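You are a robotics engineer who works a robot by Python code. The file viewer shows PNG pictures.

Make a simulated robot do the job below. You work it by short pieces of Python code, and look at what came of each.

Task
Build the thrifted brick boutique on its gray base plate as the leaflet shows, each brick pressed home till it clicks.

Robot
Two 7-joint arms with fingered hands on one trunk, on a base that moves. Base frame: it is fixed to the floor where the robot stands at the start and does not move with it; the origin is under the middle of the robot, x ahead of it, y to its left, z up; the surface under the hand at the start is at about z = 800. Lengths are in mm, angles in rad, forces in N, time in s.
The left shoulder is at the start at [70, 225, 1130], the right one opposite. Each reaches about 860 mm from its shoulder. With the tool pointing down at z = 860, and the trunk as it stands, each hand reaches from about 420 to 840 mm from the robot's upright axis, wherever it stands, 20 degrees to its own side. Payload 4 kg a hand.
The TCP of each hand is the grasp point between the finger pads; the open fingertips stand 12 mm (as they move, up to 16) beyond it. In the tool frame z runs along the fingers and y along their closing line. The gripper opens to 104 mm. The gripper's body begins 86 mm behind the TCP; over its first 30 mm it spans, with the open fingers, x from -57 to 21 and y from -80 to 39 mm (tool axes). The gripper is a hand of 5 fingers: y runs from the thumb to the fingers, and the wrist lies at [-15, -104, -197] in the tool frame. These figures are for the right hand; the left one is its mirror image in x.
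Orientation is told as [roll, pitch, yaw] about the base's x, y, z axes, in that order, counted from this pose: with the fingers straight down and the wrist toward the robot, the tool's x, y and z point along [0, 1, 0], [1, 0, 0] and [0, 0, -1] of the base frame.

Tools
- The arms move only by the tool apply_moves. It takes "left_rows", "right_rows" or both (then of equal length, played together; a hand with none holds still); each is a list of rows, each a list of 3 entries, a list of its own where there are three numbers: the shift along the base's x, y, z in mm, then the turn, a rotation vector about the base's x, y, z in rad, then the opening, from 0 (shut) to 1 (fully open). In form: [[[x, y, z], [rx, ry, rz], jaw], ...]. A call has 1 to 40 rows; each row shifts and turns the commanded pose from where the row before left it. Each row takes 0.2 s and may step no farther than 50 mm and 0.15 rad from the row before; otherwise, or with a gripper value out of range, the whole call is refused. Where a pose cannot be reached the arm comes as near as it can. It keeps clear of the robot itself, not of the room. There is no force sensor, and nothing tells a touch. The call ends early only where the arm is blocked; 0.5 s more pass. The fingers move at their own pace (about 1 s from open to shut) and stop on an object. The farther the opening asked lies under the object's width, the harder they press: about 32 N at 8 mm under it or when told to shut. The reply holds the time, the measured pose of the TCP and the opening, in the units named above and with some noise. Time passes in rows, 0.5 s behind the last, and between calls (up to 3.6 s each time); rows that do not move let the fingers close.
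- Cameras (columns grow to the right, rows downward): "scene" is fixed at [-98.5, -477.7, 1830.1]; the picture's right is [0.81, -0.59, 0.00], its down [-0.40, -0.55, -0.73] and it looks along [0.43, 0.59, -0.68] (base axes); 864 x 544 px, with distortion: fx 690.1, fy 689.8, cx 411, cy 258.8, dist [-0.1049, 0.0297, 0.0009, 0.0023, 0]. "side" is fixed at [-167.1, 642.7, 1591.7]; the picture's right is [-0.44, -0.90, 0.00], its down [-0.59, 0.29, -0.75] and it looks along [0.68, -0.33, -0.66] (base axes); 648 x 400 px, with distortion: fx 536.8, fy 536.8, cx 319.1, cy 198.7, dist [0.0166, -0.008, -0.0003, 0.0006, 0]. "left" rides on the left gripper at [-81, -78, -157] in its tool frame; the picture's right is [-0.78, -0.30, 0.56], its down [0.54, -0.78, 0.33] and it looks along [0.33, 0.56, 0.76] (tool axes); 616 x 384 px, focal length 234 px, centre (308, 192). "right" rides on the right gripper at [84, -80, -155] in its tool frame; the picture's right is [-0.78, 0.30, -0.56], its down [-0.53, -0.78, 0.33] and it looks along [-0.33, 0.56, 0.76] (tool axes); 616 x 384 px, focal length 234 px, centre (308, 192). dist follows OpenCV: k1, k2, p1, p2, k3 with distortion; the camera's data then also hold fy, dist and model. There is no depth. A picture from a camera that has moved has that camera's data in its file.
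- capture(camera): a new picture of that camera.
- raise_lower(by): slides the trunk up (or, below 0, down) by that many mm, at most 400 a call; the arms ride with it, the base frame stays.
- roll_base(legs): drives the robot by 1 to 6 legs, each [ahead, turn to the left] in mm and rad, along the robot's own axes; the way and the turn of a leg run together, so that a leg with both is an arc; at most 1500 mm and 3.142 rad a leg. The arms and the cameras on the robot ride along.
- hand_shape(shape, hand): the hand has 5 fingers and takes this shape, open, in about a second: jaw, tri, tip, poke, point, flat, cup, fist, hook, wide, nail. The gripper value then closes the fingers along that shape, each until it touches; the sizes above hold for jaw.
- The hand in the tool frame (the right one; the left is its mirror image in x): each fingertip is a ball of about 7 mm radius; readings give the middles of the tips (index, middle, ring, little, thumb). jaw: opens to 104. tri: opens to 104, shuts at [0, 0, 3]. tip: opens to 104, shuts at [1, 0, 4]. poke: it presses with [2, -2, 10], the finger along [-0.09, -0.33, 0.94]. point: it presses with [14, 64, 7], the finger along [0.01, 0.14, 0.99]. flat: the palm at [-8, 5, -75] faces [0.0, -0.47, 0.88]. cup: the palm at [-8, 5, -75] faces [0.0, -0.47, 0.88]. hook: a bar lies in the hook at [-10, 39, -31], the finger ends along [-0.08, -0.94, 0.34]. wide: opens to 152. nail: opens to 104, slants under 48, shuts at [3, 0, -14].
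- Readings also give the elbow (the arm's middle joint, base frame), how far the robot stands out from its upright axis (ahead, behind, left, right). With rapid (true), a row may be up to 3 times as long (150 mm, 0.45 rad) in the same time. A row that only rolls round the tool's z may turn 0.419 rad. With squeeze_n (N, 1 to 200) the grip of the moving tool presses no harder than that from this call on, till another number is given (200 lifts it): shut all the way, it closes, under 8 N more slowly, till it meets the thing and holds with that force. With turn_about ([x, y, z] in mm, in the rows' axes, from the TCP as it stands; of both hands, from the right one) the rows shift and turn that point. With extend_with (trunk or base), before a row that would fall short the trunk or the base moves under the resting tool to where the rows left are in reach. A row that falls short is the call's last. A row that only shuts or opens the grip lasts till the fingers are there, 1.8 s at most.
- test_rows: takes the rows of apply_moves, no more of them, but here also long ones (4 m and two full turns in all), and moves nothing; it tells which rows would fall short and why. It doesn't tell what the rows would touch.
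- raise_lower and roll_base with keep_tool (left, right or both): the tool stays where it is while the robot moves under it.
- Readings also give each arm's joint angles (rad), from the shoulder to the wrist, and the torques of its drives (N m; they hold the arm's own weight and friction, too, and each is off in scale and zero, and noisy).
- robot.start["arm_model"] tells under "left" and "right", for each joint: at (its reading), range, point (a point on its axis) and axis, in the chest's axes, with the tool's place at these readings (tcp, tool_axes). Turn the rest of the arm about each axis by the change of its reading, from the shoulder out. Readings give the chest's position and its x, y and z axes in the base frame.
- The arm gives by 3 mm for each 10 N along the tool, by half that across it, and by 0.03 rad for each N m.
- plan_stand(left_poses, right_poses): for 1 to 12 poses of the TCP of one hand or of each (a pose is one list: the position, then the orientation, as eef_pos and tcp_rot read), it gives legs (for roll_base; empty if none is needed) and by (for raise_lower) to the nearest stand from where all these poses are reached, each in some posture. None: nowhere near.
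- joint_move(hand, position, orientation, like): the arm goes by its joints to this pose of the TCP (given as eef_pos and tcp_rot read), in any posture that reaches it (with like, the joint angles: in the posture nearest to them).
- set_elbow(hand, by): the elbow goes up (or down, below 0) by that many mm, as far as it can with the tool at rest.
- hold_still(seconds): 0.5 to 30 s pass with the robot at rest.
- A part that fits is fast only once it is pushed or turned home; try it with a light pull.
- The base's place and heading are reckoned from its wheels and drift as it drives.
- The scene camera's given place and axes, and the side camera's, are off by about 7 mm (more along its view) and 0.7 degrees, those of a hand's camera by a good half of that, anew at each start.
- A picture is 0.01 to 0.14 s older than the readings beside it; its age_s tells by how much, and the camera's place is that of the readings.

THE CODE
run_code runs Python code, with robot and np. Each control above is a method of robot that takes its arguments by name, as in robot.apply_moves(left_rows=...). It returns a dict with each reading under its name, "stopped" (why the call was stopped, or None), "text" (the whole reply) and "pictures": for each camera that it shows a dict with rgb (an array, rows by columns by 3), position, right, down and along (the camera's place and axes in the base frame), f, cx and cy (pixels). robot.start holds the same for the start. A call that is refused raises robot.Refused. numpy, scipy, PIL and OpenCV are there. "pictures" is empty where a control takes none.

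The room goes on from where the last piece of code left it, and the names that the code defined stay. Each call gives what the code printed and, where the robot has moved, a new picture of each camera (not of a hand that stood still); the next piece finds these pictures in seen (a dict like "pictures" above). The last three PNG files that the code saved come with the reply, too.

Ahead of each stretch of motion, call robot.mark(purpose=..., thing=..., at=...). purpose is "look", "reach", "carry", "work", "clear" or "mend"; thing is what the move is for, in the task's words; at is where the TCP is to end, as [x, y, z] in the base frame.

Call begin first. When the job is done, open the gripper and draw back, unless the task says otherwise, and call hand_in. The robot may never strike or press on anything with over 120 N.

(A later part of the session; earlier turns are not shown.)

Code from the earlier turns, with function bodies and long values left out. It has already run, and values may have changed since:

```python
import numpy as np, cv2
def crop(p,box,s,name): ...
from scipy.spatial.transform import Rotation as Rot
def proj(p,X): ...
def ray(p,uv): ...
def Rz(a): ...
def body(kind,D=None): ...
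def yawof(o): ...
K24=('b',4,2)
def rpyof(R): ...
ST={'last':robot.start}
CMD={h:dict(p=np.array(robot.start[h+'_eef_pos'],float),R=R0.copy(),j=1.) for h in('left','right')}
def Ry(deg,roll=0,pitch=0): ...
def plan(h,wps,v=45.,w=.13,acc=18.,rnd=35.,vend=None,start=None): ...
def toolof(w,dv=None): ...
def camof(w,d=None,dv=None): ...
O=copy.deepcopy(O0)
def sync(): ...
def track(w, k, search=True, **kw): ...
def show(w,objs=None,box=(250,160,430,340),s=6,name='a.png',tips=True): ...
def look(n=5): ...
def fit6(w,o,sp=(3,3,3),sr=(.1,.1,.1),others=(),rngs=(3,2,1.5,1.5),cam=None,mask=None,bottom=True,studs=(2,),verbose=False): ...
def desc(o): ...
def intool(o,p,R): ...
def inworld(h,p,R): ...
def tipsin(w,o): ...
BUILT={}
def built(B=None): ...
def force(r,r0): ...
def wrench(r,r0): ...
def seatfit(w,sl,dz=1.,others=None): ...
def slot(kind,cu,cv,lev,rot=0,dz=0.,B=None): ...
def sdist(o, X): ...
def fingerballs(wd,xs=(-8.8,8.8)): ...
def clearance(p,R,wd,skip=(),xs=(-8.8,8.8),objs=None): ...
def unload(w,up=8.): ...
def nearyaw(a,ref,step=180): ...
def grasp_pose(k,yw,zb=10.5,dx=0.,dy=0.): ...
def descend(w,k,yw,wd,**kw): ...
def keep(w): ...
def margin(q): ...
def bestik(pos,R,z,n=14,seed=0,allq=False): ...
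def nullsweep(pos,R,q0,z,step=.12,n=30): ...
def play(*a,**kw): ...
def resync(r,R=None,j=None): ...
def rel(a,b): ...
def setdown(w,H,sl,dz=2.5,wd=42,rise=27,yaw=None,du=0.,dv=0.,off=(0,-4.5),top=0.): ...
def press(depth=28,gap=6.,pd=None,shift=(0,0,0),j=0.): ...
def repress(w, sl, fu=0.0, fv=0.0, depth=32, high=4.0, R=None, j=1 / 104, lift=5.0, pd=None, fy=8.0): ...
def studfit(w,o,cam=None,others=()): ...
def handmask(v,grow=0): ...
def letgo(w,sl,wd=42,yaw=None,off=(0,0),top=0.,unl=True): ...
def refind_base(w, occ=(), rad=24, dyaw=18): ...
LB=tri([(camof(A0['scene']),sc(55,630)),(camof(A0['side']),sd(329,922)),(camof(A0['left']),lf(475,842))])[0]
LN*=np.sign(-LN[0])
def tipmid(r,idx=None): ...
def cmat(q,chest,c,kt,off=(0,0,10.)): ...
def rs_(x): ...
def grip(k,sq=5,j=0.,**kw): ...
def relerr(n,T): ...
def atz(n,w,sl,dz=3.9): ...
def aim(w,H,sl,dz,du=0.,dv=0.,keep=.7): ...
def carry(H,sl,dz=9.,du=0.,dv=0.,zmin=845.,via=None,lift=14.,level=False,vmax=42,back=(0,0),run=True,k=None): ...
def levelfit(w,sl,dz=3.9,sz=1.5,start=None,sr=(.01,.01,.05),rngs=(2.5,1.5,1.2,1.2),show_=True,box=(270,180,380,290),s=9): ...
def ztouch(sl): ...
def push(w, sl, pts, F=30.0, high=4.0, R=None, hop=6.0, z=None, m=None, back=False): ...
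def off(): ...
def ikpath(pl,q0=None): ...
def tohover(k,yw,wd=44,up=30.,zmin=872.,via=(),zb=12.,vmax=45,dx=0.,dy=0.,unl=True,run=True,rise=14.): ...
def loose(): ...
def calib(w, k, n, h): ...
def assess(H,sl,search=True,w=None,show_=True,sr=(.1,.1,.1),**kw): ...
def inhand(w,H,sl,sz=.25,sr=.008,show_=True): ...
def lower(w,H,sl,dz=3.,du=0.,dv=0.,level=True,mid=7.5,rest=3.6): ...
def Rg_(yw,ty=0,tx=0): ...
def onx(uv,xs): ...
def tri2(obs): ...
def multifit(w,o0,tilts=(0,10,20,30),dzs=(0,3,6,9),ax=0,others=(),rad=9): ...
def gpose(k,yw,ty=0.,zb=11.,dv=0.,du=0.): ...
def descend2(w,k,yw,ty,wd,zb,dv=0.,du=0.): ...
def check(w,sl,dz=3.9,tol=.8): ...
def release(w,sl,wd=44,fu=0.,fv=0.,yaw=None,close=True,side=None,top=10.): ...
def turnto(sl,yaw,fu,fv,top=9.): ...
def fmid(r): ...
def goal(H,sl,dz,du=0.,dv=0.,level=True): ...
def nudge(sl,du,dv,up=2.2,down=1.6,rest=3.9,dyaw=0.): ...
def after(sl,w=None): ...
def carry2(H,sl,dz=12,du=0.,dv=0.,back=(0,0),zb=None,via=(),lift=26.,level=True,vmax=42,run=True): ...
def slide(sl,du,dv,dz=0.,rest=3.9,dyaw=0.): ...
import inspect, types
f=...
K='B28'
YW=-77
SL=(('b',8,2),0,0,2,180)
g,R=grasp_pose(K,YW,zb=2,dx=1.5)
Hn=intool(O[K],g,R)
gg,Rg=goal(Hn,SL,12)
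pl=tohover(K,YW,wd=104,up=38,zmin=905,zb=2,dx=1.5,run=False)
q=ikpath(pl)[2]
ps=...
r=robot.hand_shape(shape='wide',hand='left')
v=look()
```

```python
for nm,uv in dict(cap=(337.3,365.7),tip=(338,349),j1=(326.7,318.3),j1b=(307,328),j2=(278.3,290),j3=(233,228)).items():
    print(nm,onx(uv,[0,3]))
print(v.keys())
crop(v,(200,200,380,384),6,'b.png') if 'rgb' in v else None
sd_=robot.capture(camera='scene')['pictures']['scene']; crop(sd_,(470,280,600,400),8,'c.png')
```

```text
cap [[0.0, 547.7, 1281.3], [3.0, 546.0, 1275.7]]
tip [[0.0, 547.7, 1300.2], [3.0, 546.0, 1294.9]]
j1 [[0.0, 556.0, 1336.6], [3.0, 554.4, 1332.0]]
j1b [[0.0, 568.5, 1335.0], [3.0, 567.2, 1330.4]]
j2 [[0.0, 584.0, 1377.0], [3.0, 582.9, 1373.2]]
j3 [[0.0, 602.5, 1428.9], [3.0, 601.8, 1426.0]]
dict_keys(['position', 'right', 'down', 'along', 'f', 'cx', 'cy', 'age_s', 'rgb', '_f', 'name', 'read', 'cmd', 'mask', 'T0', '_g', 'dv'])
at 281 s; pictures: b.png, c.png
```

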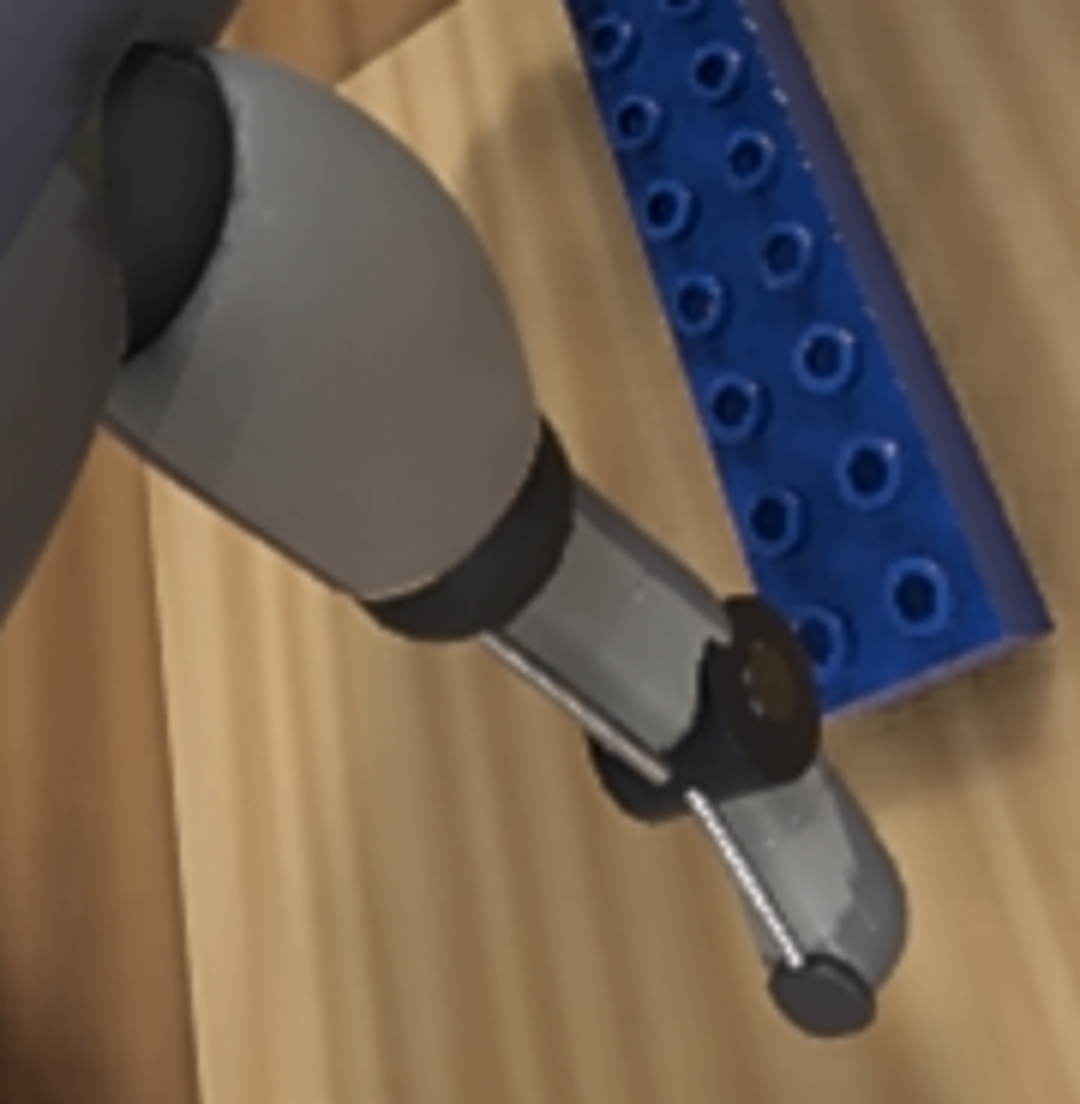

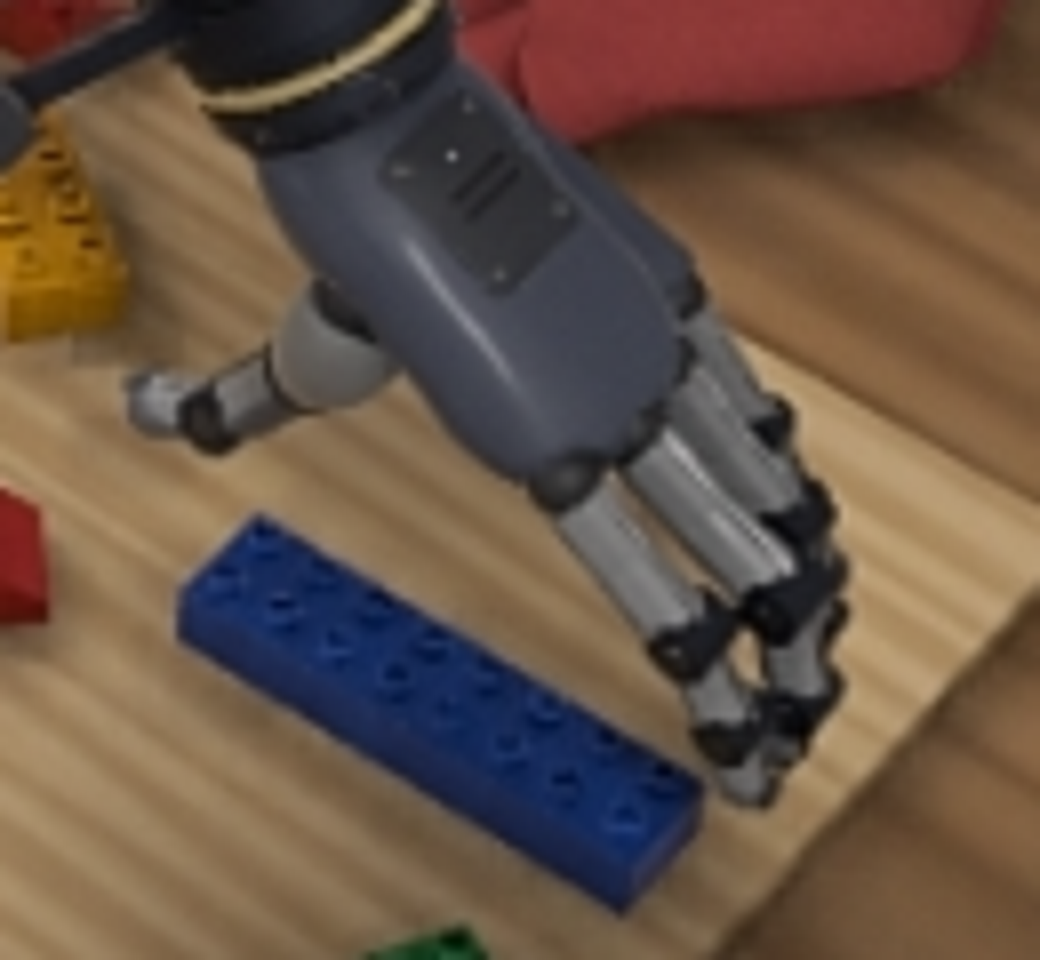

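```python
def toolcam(w):
    cam=camof(w); p,R=toolof(w); c=dict(cam); c['position']=(cam['position']-p)@R
    for k_ in('right','down','along'): c[k_]=np.array(cam[k_])@R
    return c
def onxt(w,uv,xs=(0,)):
    c=toolcam(w); d=np.ravel(ray(c,np.array([uv],float))); return [(c['position']+d*((x-c['position'][0])/d[0])).round(1).tolist() for x in xs]
P=lambda x,y:(200+x/6-.5,200+y/6-.5)
print('cap',onxt(v,P(822,995)),'pad',onxt(v,P(838,905)))
print('IP near disc',onxt(v,P(765,690),(-8,-9,-10)),'IP mid',onxt(v,P(705,735)))
print('MCP',onxt(v,P(465,540)))
c_=toolcam(v); print(proj(c_,np.array([[0,-83.1,-14.1]])),P(838,905))
```

```text
cap [[0.0, -90.1, -21.3]] pad [[0.0, -84.3, -13.3]]
IP near disc [[-8.0, -66.4, -28.2], [-9.0, -66.6, -30.0], [-10.0, -66.8, -31.8]] IP mid [[0.0, -67.8, -27.8]]
MCP [[0.0, -49.5, -56.6]]
[[337.749 348.218]] (339.16666666666663, 350.33333333333337)
at 281 s; pictures: none, as the robot has not moved
```

```python
YW=yawof(O[K])
r=descend(v,K,YW,99,zb=2.5,dx=-1.5,dy=-2.0)
v=look(); track(v,K); print(v['read']['left_fingertips'],v['read']['left_gripper_width']); print(tipsin(v,O[K]))
show(v,loose(),box=(200,110,440,384),s=4)
```

```text
clear {}
t 282.1 stop None | pos [534.3  75.6 816.5] err [-0.03 -0.98  0.42] fk err [ 0.5  -2.38  1.61] rot err [ 0.    -0.001  0.009] w 143.8 chest [0.3, -0.8, 1290.0]
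   q [1.141, 0.534, -1.765, 1.3, 1.829, -0.56, -0.852] tips [[-6.2, 78.5, -10.5], [10.6, 78.0, -9.7], [28.2, 79.5, -13.6], [45.6, 75.4, -34.9], [-0.4, -80.2, -11.2]]
n 759 mad 0.187
B28 moved [-0.05 -0.05] 0.06 now [535.76  73.29 810.35] -77.21 dv [-0.611 -0.463  0.275  0.    -0.001 -0.001]
  mads {'G2': 0.22, 'RS1': 0.15, 'WS2': 0.17, 'B28': 0.23}
[[-6.2, 78.5, -10.5], [10.6, 78.0, -9.7], [28.2, 79.5, -13.6], [45.6, 75.4, -34.9], [-0.4, -80.2, -11.2]] 143.8
[[77.4, -7.7, 17.4], [76.8, 9.1, 16.6], [-81.3, -2.9, 18.2]]
at 282 s; pictures: scene, left, side, a.png
```

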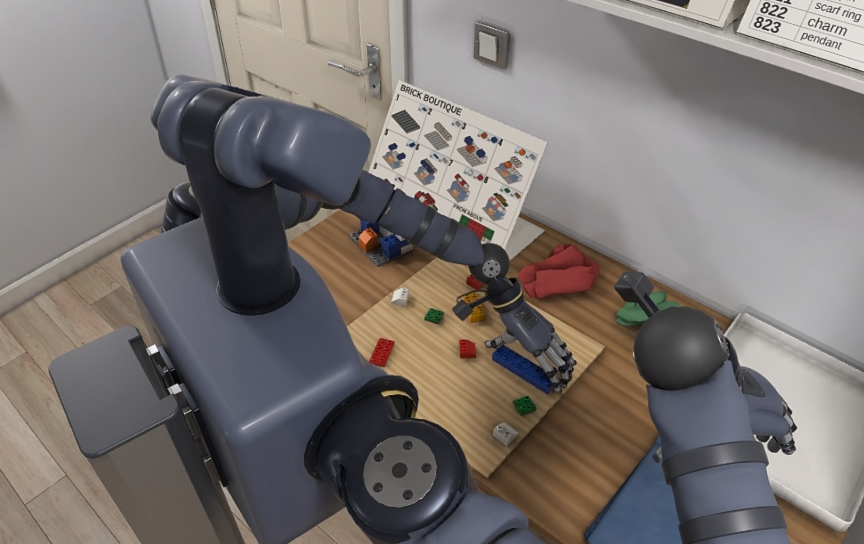

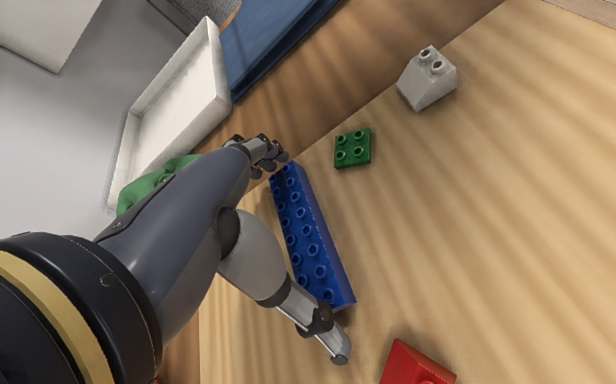

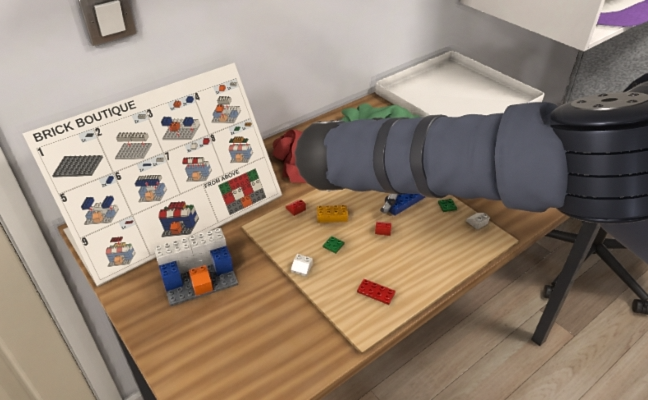

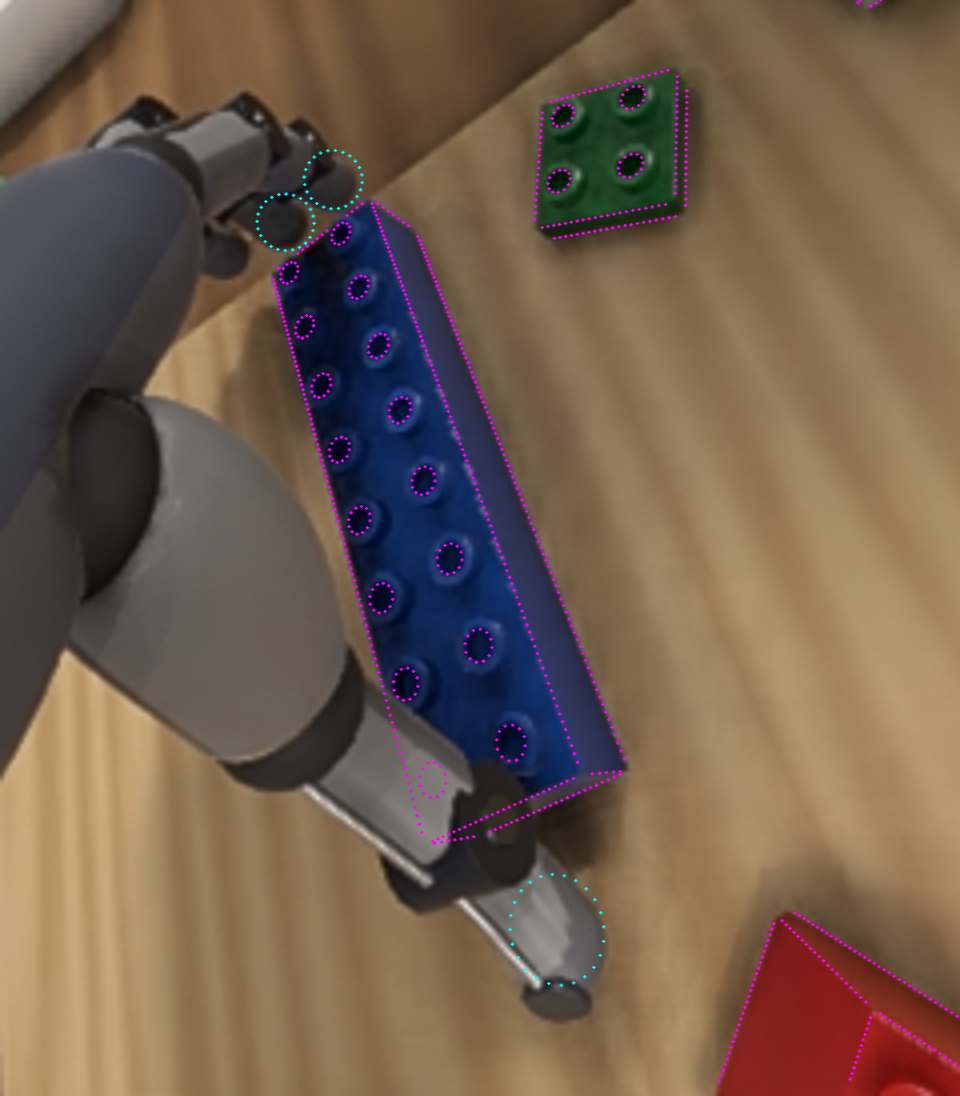

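```python
P=lambda x,y:(200+x/4-.5,110+y/4-.5)
print('cap',onxt(v,P(557,1000)),'pad',onxt(v,P(562,932)))
print('IP near disc',onxt(v,P(503,822),(-8,-9,-10)),'IP mid',onxt(v,P(460,850)))
print('MCP',onxt(v,P(300,730)))
rr=robot.capture(camera='right')['pictures']['right']; crop(rr,(230,230,380,350),6,'b.png')
print(rr['position'])
```

```text
cap [[0.0, -88.2, -17.0]] pad [[0.0, -80.8, -9.3]]
IP near disc [[-8.0, -66.5, -30.3], [-9.0, -66.7, -32.1], [-10.0, -67.0, -33.8]] IP mid [[0.0, -67.5, -30.4]]
MCP [[-0.0, -50.8, -59.0]]
[ 334.6 -224.9 1370.4]
at 282 s; pictures: b.png
```

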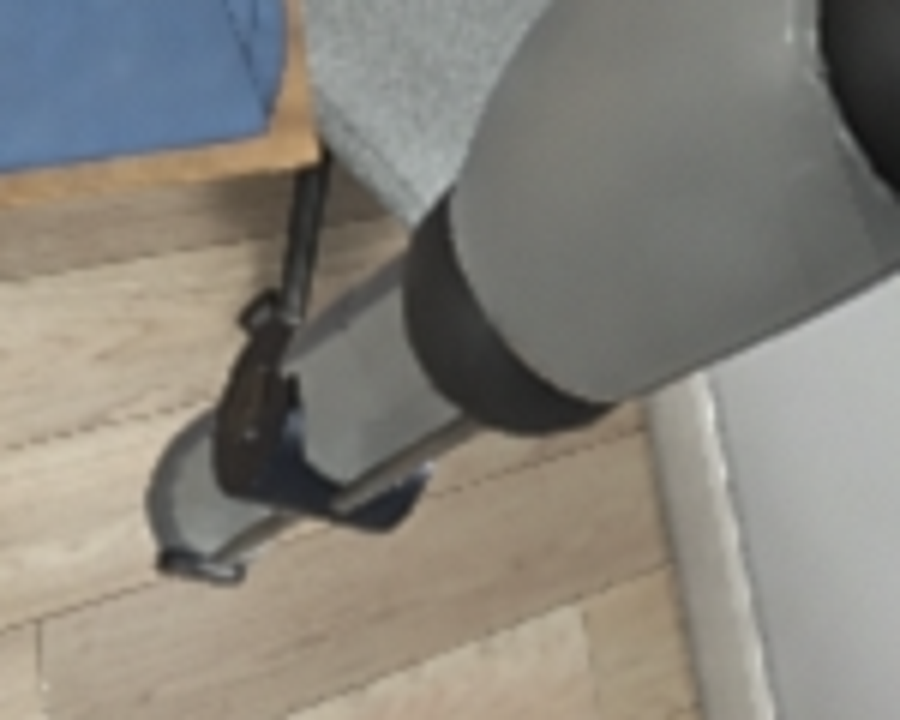

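```python
v,n,H=grip(K,sq=6,j=116/152)
print(v['read']['left_fingertips'],v['read']['left_gripper_width'])
HT=calib(v,K,n,H); show(v,[O[K]],box=(200,110,440,384),s=4)
```

```text
t 283.2 stop None | pos [534.7  75.2 818.2] err [ 0.37 -1.38  2.12] fk err [-0.42 -2.04  1.83] rot err [-0.002 -0.001  0.009] w 125.0 chest [-0.1, -0.8, 1290.0]
   q [1.141, 0.536, -1.765, 1.302, 1.831, -0.56, -0.852] tips [[-6.6, 69.8, -4.3], [11.4, 69.2, -1.9], [28.3, 63.8, -2.1], [42.9, 60.3, -20.3], [0.0, -69.9, -4.4]]
held p [535.43  76.06 809.47] yaw -77.78 tilt [-1.62 -0.68] sd [0.21 0.15 0.28 0.22 0.29 0.14] mad 0.13 n 388
   in tool [ 2.73 -1.49  8.69] tips in brick [[71.6, -8.5, 12.0], [70.6, 9.6, 10.1], [-68.2, -4.3, 13.7]]
[[-6.6, 69.8, -4.3], [11.4, 69.2, -1.9], [28.3, 63.8, -2.1], [42.9, 60.3, -20.3], [0.0, -69.9, -4.4]] 125.0
n 691 mad 0.168
B28 moved [-0.24  0.7 ] 0.2 now [535.19  76.76 810.35] -77.58 dv [-0.398 -0.445  0.011  0.001 -0.002 -0.001]
  mads {'G2': 0.17, 'RS1': 0.09, 'WS2': 0.17, 'B28': 0.22}
in tool [ 2.43 -2.25  7.54] bias [-0.35 -0.86 -1.27]
at 283 s; pictures: scene, left, side, a.png
```

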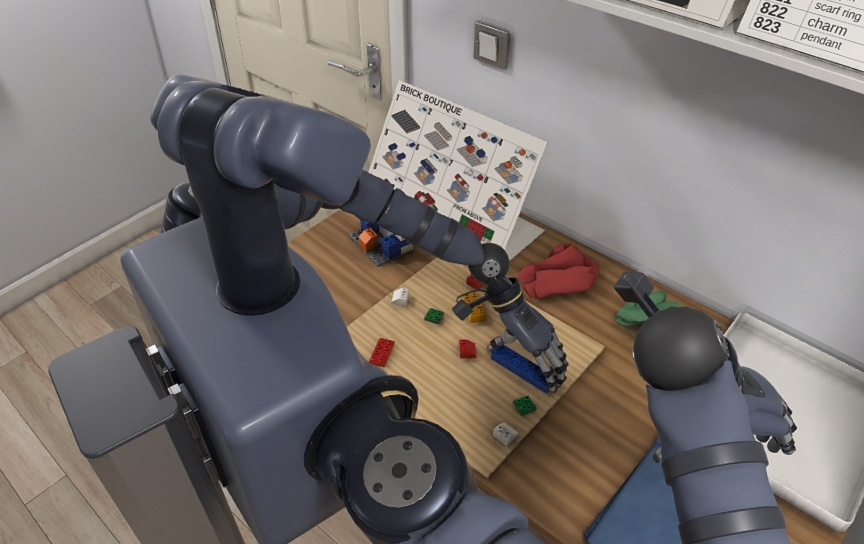

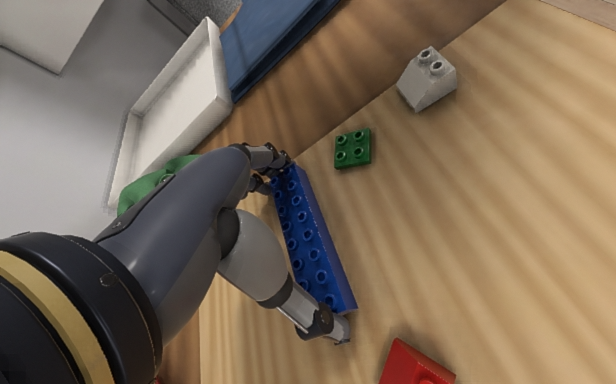

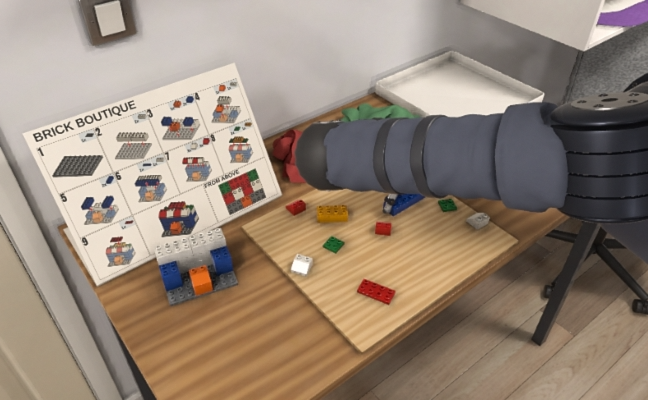

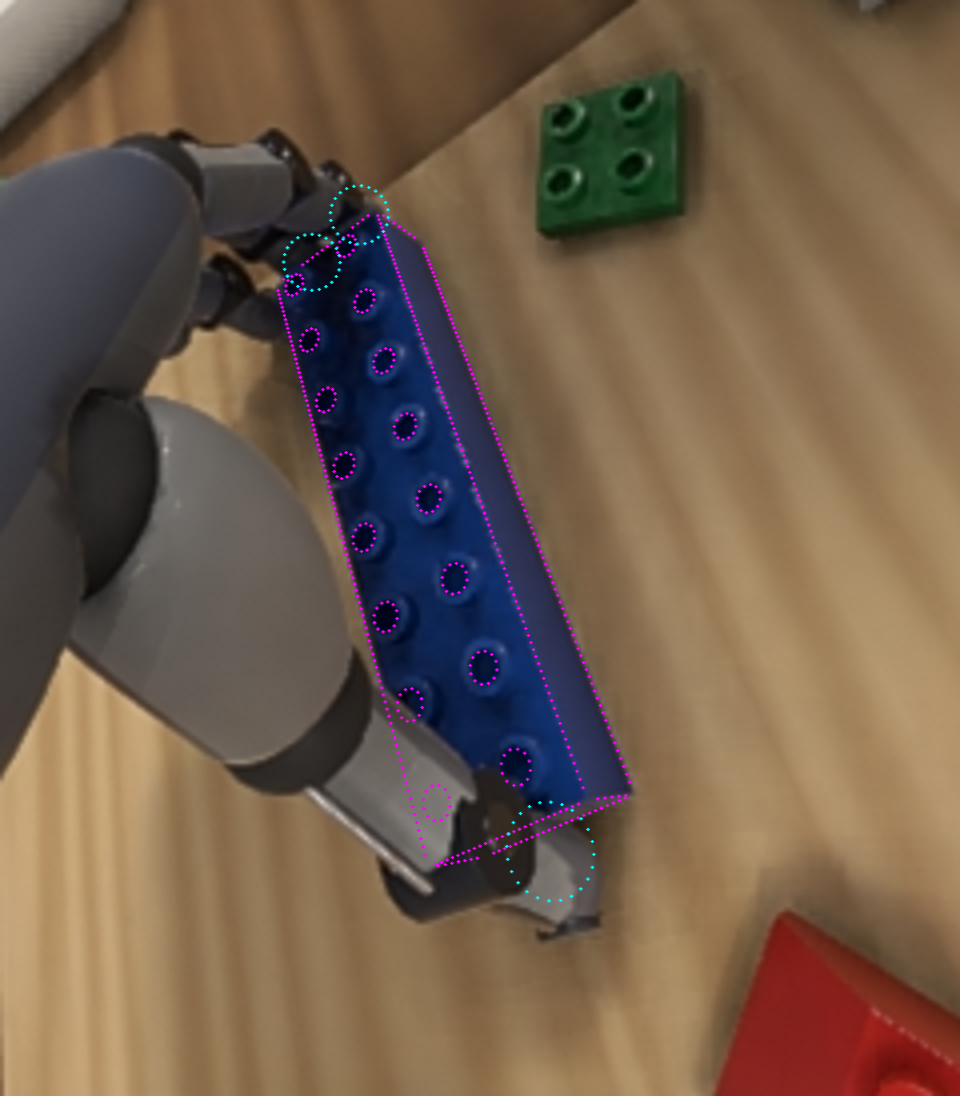

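```python
SL=(('b',8,2),0,0,2,180)
g,Rg=goal(HT,SL,12,0,-3.5); c=CMD['left']
via=[(np.r_[c['p'][:2]+[-6,28],c['p'][2]+42],Ry(-68),None),(np.array([497,300,892.]),Ry(30),None),(np.array([505,470,896.]),Rg,None)]
pl=carry2(HT,SL,dz=12,dv=-3.5,back=(0,-9),zb=884,via=via,run=False)
for p,R,j in pl: print(p.round(0),round(float(np.degrees(rpyof(R))[2])),end=' | ')
print(LB,LN)
```

```text
31 (True, np.float64(0.41), array([ 0.97,  1.01, -1.37,  1.23,  0.73, -1.36,  1.96])) yaw [ 0.  0. 88.] every row is in reach
[534.  77. 822.] -77 | [534.  77. 836.] -77 | [532.  87. 848.] -74 | [529. 104. 857.] -68 | [526. 119. 861.] -61 | [524. 134. 863.] -53 | [521. 148. 866.] -46 | [519. 163. 868.] -39 | [517. 177. 871.] -32 | [514. 192. 873.] -24 | [512. 206. 876.] -17 | [510. 221. 878.] -10 | [507. 236. 881.] -2 | [505. 250. 883.] 5 | [503. 265. 886.] 12 | [500. 279. 888.] 20 | [498. 294. 891.] 27 | [498. 312. 892.] 34 | [499. 334. 893.] 42 | [500. 355. 893.] 49 | [501. 377. 894.] 56 | [502. 398. 894.] 63 | [503. 420. 895.] 71 | [504. 441. 895.] 78 | [505. 462. 896.] 85 | [510. 494. 895.] 88 | [516. 526. 893.] 88 | [521. 550. 891.] 88 | [526. 555. 879.] 88 | [529. 555. 869.] 88 | [531. 555. 865.] 88 | [590.39  728.204 807.693] [-0.843 -0.184  0.506]
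at 283 s; pictures: scene, side
```

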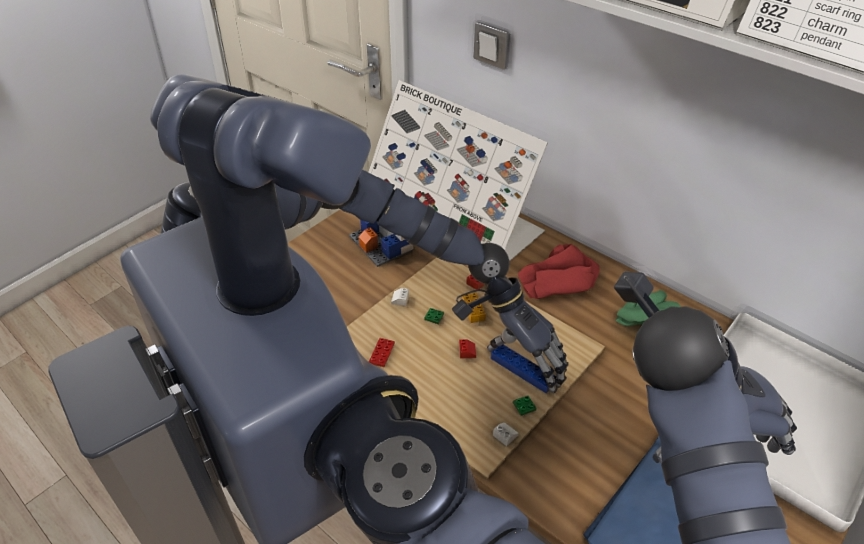

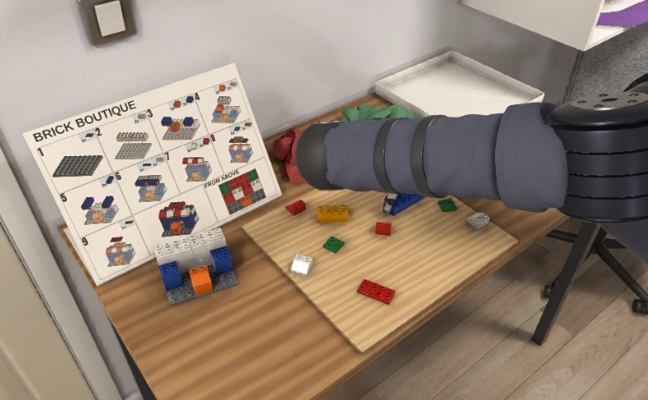

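```python
r=carry2(HT,SL,dz=12,dv=-3.5,back=(0,-9),zb=884,via=via); rfree=r
v=look(); refind_base(v,rad=4.5,dyaw=3); v,n,H=assess(HT,SL,w=v,show_=False)
show(v,[n,O['base']]+built(),box=(200,110,440,384),s=4)
```

```text
31 (True, np.float64(0.41), array([ 0.97,  1.01, -1.37,  1.23,  0.73, -1.36,  1.96])) yaw [ 0.  0. 88.] every row is in reach
t 289.9 stop None | pos [532.  553.6 865.4] err [ 0.87 -1.4  -0.02] fk err [ 0.73 -1.11  1.12] rot err [-0.    -0.002 -0.002] w 123.4 chest [0.2, -0.7, 1289.8]
   q [0.955, 1.011, -1.337, 1.23, 0.712, -1.374, 1.95] tips [[-6.5, 70.6, -2.7], [11.0, 68.3, -0.8], [28.1, 60.8, -1.0], [43.1, 59.4, -20.4], [1.0, -71.5, -6.0]]
base -> [533.913 550.572 800.676] -92.74701610221989
base moved [ 0.02 -0.36] -0.04 dv [-0.011  0.248 -2.268  0.004 -0.001  0.   ] mads {'base': (1, 1.5), 'W1': (63, 0.23), 'W2': (33, 0.2), 'B22a': (22, 0.8), 'B22b': (1, 1.26), 'W3': (40, 0.65), 'B24b': (77, 0.23), 'B24a': (36, 0.11), 'W5': (192, 0.26), 'W4': (236, 0.34)}
held p [531.47 551.26 856.67] yaw 87.47 tilt [-3.06  0.88] sd [0.15 0.14 0.21 0.23 0.23 0.13] mad 0.24 n 407
   in tool [ 0.49 -3.26  6.73] tips in brick [[73.7, -7.0, 10.6], [71.3, 10.6, 9.5], [-68.5, -0.6, 11.4]]
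   off slot, plate axes (u,v,z) [-0.93 -2.51 10.49] turn [ 3.06 -0.87  0.28]
   tool err [ 0.93 -0.53 -2.  ] [ 0.004 -0.004 -0.002]
at 290 s; pictures: scene, left, side, a.png
```

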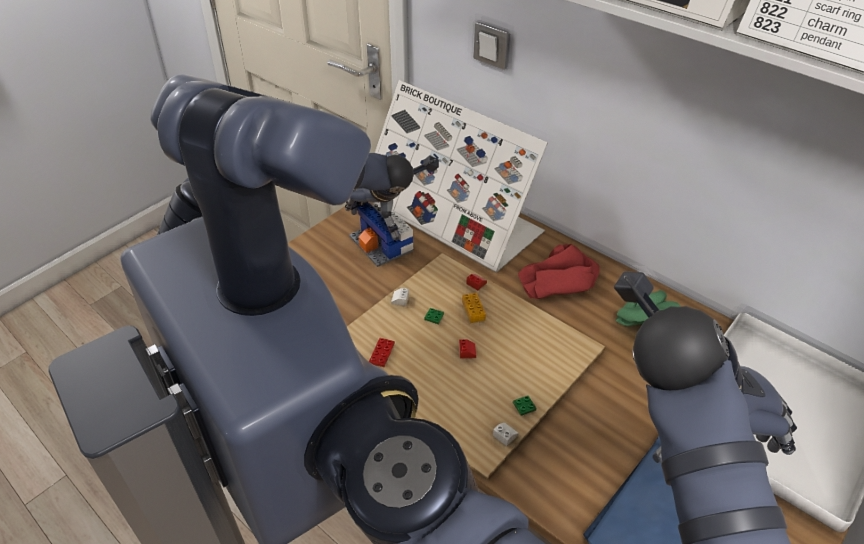

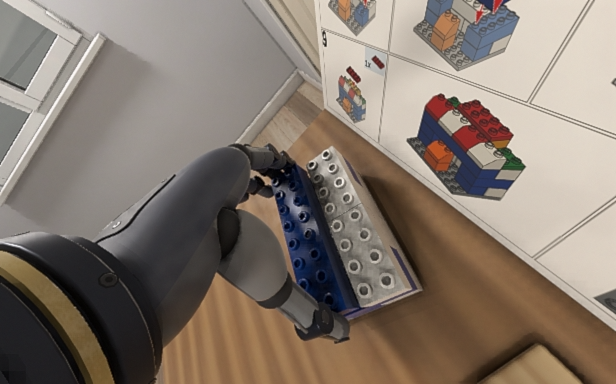

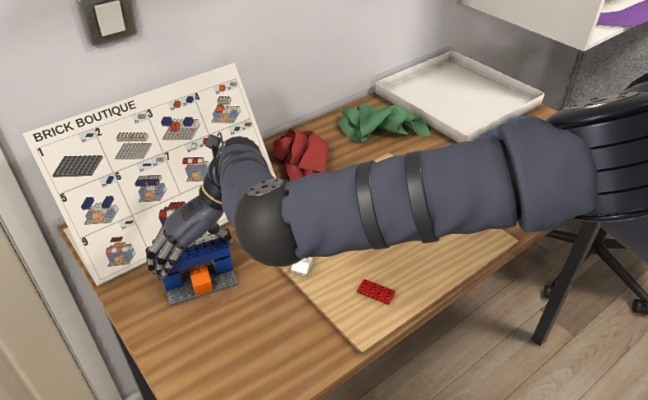

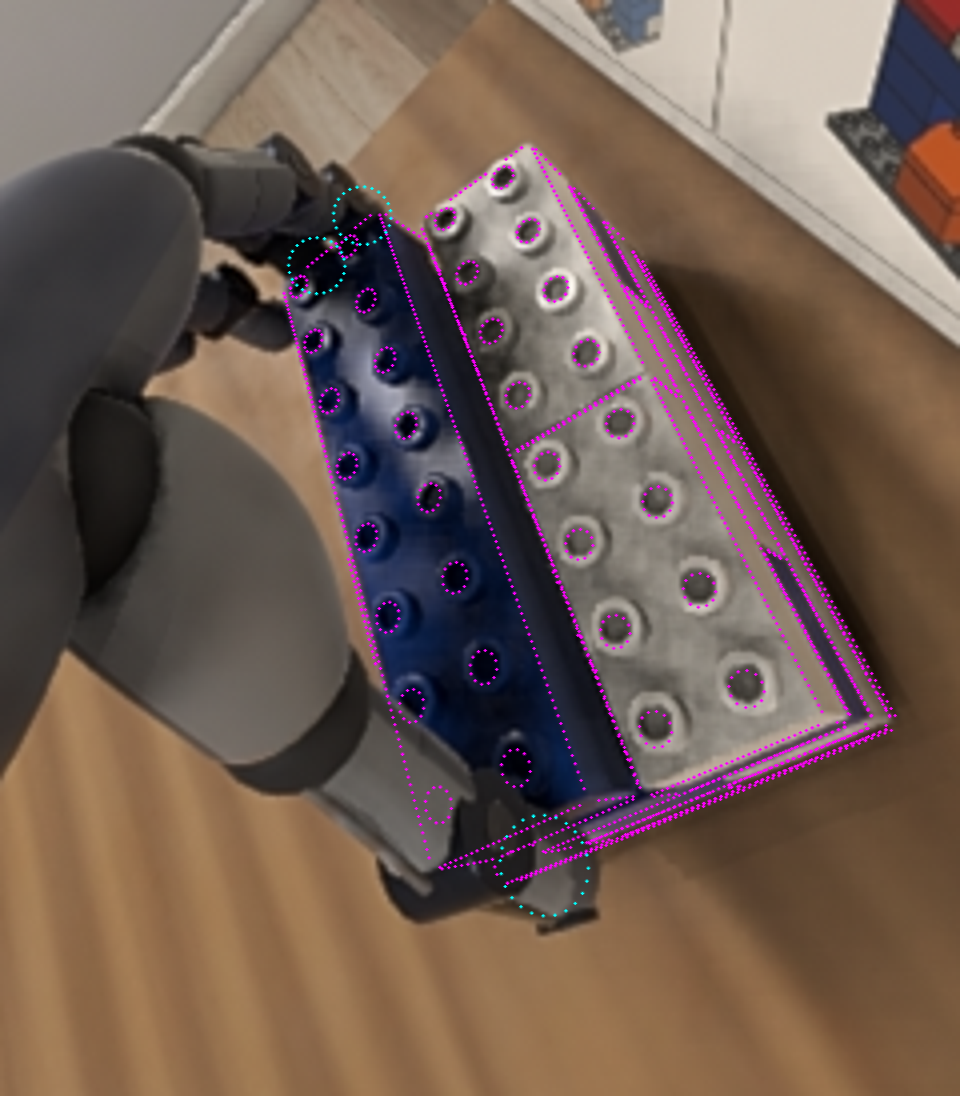

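```python
print(body(('b',8,2))[3][:4],body(('b',8,2))[4],body(('b',8,2))[0].max(0),[slot(K24,0,0,l)['p'][2] for l in range(4)])
v=look(10); print(v['dv'],v['T0'] if np.size(v['T0'])<20 else '')
p,R=toolof(v); print(p-CMD['left']['p'])
bo=built(); oh=inworld(HT,p,R)
for k_ in('W4','W5'):
    o=slot(*BUILT[k_]); f=fit6(v,o,sp=(3,3,3),sr=(.003,.003,.03),others=bo+[oh]); print(k_,desc(f),(f['p']-o['p']).round(2))
f=fit6(v,oh,sp=(3,3,3),sr=(.003,.003,.03),others=bo); print('B28',desc(f),(f['p']-oh['p']).round(2))
f=fit6(v,oh,sp=(3,3,3),sr=(.1,.1,.03),others=bo); print('B28',desc(f),(f['p']-oh['p']).round(2))
print(studfit(v,oh,others=bo))
for k_ in('W4','W5'): print(k_,studfit(v,slot(*BUILT[k_]),others=[oh]))
show(v,[oh,O['base']]+bo,box=(255,135,435,335),s=6,tips=False)
crop(v,(255,135,435,335),6,'b.png')
```

```text
[[-56.017  -8.002]
 [-56.017   8.002]
 [-40.012  -8.002]
 [-40.012   8.002]] 18.51624749245495 [63.778 15.764 18.516] [np.float64(807.7756837453489), np.float64(826.9756837453489), np.float64(846.1756837453488), np.float64(865.3756837453489)]
Traceback (most recent call last):
  File "code178", line 2, in <module>
    v=look(10); print(v['dv'],v['T0'] if np.size(v['T0'])<20 else '')
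                      ~^^^^^^
KeyError: 'dv'
at 290 s; pictures: none, as the robot has not moved
```

```python
p,R=toolof(v); print(p-CMD['left']['p'],Rot.from_matrix(R@CMD['left']['R'].T).as_rotvec())
bo=built(); oh=inworld(HT,p,R)
for k_ in('W4','W5'):
    o=slot(*BUILT[k_]); f=fit6(v,o,sp=(3,3,3),sr=(.003,.003,.03),others=bo+[oh]); print(k_,desc(f),(f['p']-o['p']).round(2))
f=fit6(v,oh,sp=(3,3,3),sr=(.003,.003,.03),others=bo); print('B28',desc(f),(f['p']-oh['p']).round(2))
f=fit6(v,oh,sp=(3,3,3),sr=(.1,.1,.03),others=bo); print('B28',desc(f),(f['p']-oh['p']).round(2))
print(studfit(v,oh,others=bo))
for k_ in('W4','W5'): print(k_,studfit(v,slot(*BUILT[k_]),others=[oh]))
show(v,[oh,O['base']]+bo,box=(255,135,435,335),s=6,tips=False)
crop(v,(255,135,435,335),6,'b.png')
```

```text
[ 0.938 -0.779  0.268] [ 0.001 -0.002 -0.002]
W4 p [564.14 516.15 847.77] yaw -92.71 tilt [0.14 0.2 ] sd [0.07 0.09 0.25 0.15 0.15 0.11] mad 0.21 n 369 [-0.19 -0.55  1.59]
W5 p [567.03 582.19 846.05] yaw -93.18 tilt [0.11 0.11] sd [0.29 0.13 0.37 0.15 0.15 0.14] mad 0.18 n 235 [-0.42  1.57 -0.13]
B28 p [529.48 552.9  856.26] yaw 86.80 tilt [-0.46  0.11] sd [0.13 0.13 0.21 0.14 0.14 0.09] mad 0.25 n 402 [-0.09  0.83 -1.88]
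B28 p [531.15 551.87 857.68] yaw 87.46 tilt [-3.    1.07] sd [0.15 0.14 0.21 0.23 0.23 0.13] mad 0.23 n 407 [ 1.59 -0.2  -0.46]
{(-7, -1): [0.87, -0.5], (-5, -1): [0.37, -0.6], (-3, -1): [0.21, -0.73], (-1, -1): [0.02, -0.79], (1, -1): [-0.14, -0.79], (1, 1): [-0.45, -1.14], (3, -1): [-0.21, -0.58], (3, 1): [-0.23, -0.9], (5, -1): [-0.9, -1.23], (5, 1): [-0.54, -0.68]}
W4 {(-3, -1): [0.12, -0.03], (-3, 1): [0.03, 0.33], (-1, -1): [0.08, 0.92], (-1, 1): [0.58, 0.19], (1, -1): [-1.17, -0.47], (1, 1): [-1.13, -0.42], (3, -1): [-1.01, -0.49], (3, 1): [-0.93, -0.43]}
W5 {(-3, -1): [-0.73, -0.62], (-3, 1): [0.63, -0.41], (-1, -1): [-1.2, -0.18], (-1, 1): [1.1, 0.08], (1, -1): [-1.2, -0.43], (1, 1): [1.1, -0.03], (3, -1): [0.05, 0.1], (3, 1): [0.85, 0.06]}
at 290 s; pictures: a.png, b.png
```

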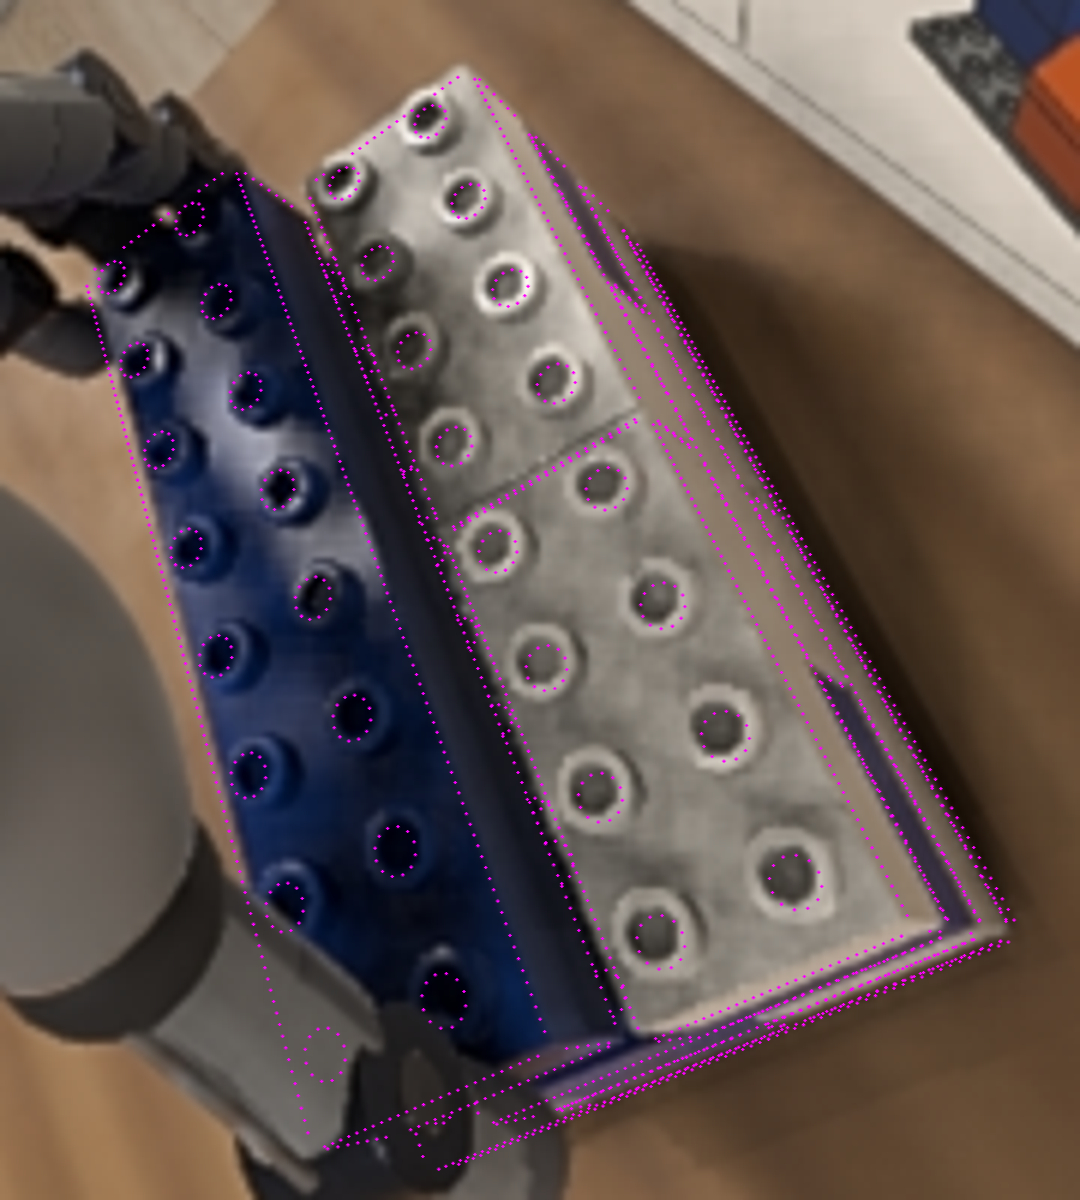

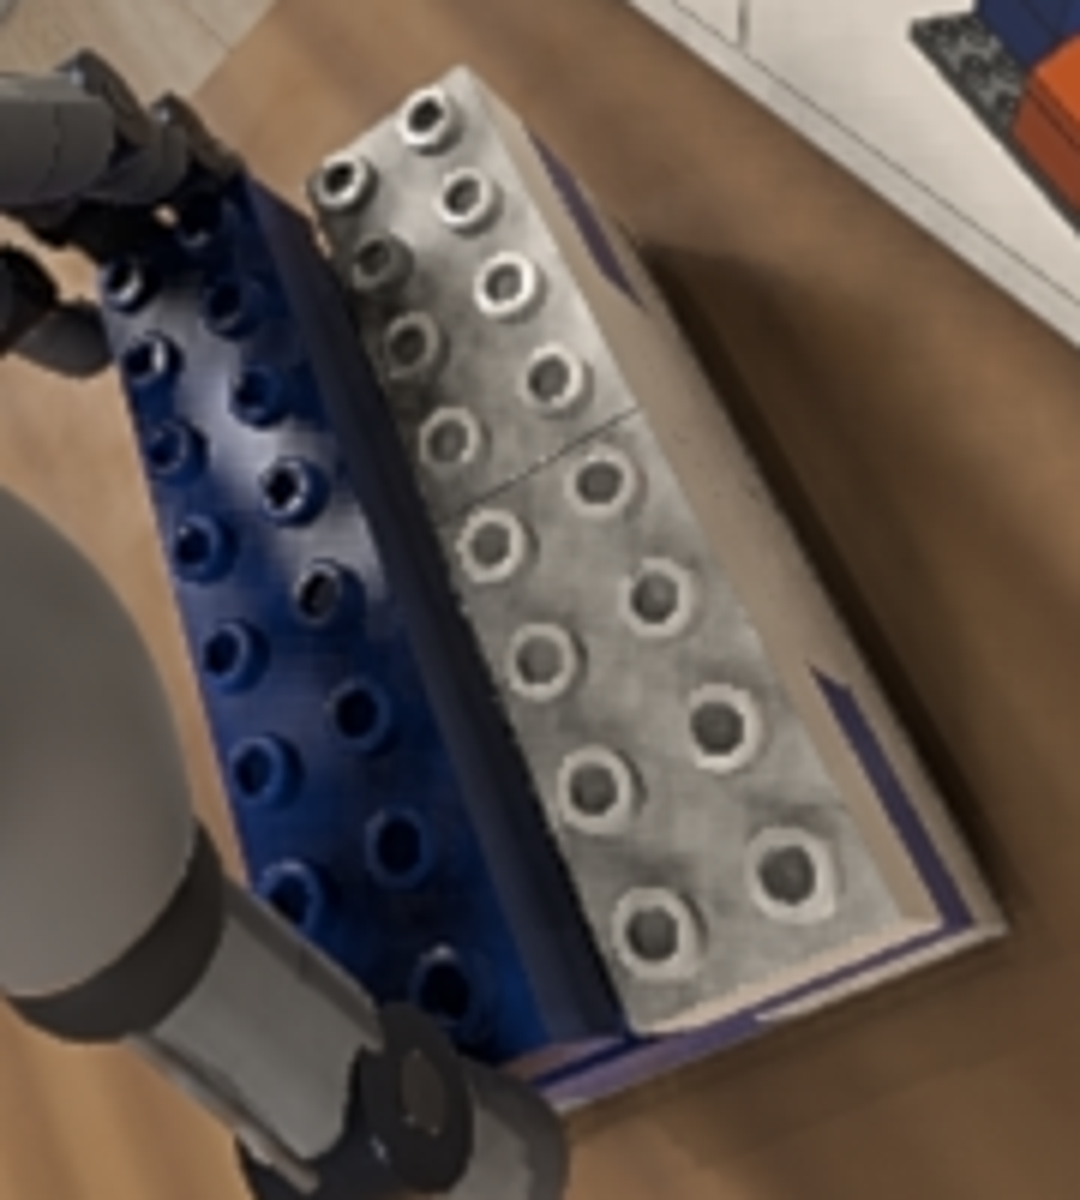

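```python
K28=('b',8,2)
def rowfit(w,sl,occ=(),sz=.1,set_=True):
    o=slot(*sl); f=fit6(w,o,sp=(3,3,sz),sr=(.002,.002,.03),others=list(occ),bottom=False,rngs=(2.5,1.5,1.2,1.2))
    print('row',desc(f),(f['p']-o['p']).round(2))
    if set_:
        dR=Rz(np.radians(yawof(f)-yawof(o))); B=O['base']; pn=f['p']+dR@(B['p']-o['p']); pn[2]=B['p'][2]; O['base']=dict(B,p=pn,R=dR@B['R']); print('base',O['base']['p'],yawof(O['base']))
    return f
f=rowfit(v,(K28,0,2,2),[oh])
bo=built()
for sz,sr in((.1,.003),(.1,.03),(.5,.01)):
    n=fit6(v,oh,sp=(2,2,sz),sr=(sr,sr,.03),others=bo,rngs=(2,1.5,1.2),bottom=False); print(desc(n),intool(n,p,R)['p'].round(2)); relerr(n,slot(*SL))
show(v,[n,O['base']]+bo,box=(255,135,435,335),s=6,tips=False)
```

```text
row p [565.17 547.99 846.11] yaw -92.84 tilt [-0.01 -0.09] sd [0.06 0.05 0.09 0.11 0.1  0.06] mad 0.20 n 455 [-0.72 -0.67 -0.07]
base [533.209 549.576 800.676] -92.837167767617
p [530.22 552.08 858.03] yaw 86.85 tilt [-0.37  0.21] sd [0.11 0.09 0.1  0.16 0.15 0.1 ] mad 0.29 n 294 [ 1.78 -2.21  7.66]
   off slot, plate axes (u,v,z) [-2.36 -3.11 11.85] turn [ 0.37 -0.21 -0.31]
p [530.9  551.59 858.07] yaw 87.45 tilt [-2.02  1.35] sd [0.13 0.15 0.1  0.34 0.24 0.13] mad 0.21 n 296 [ 1.08 -2.69  7.62]
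   off slot, plate axes (u,v,z) [-1.89 -2.4  11.89] turn [ 2.02 -1.35  0.31]
p [529.93 552.48 856.86] yaw 87.04 tilt [-0.98  0.56] sd [0.19 0.21 0.25 0.32 0.26 0.14] mad 0.18 n 295 [ 2.09 -1.83  8.82]
   off slot, plate axes (u,v,z) [-2.74 -3.41 10.69] turn [ 0.98 -0.56 -0.12]
at 290 s; pictures: a.png
```

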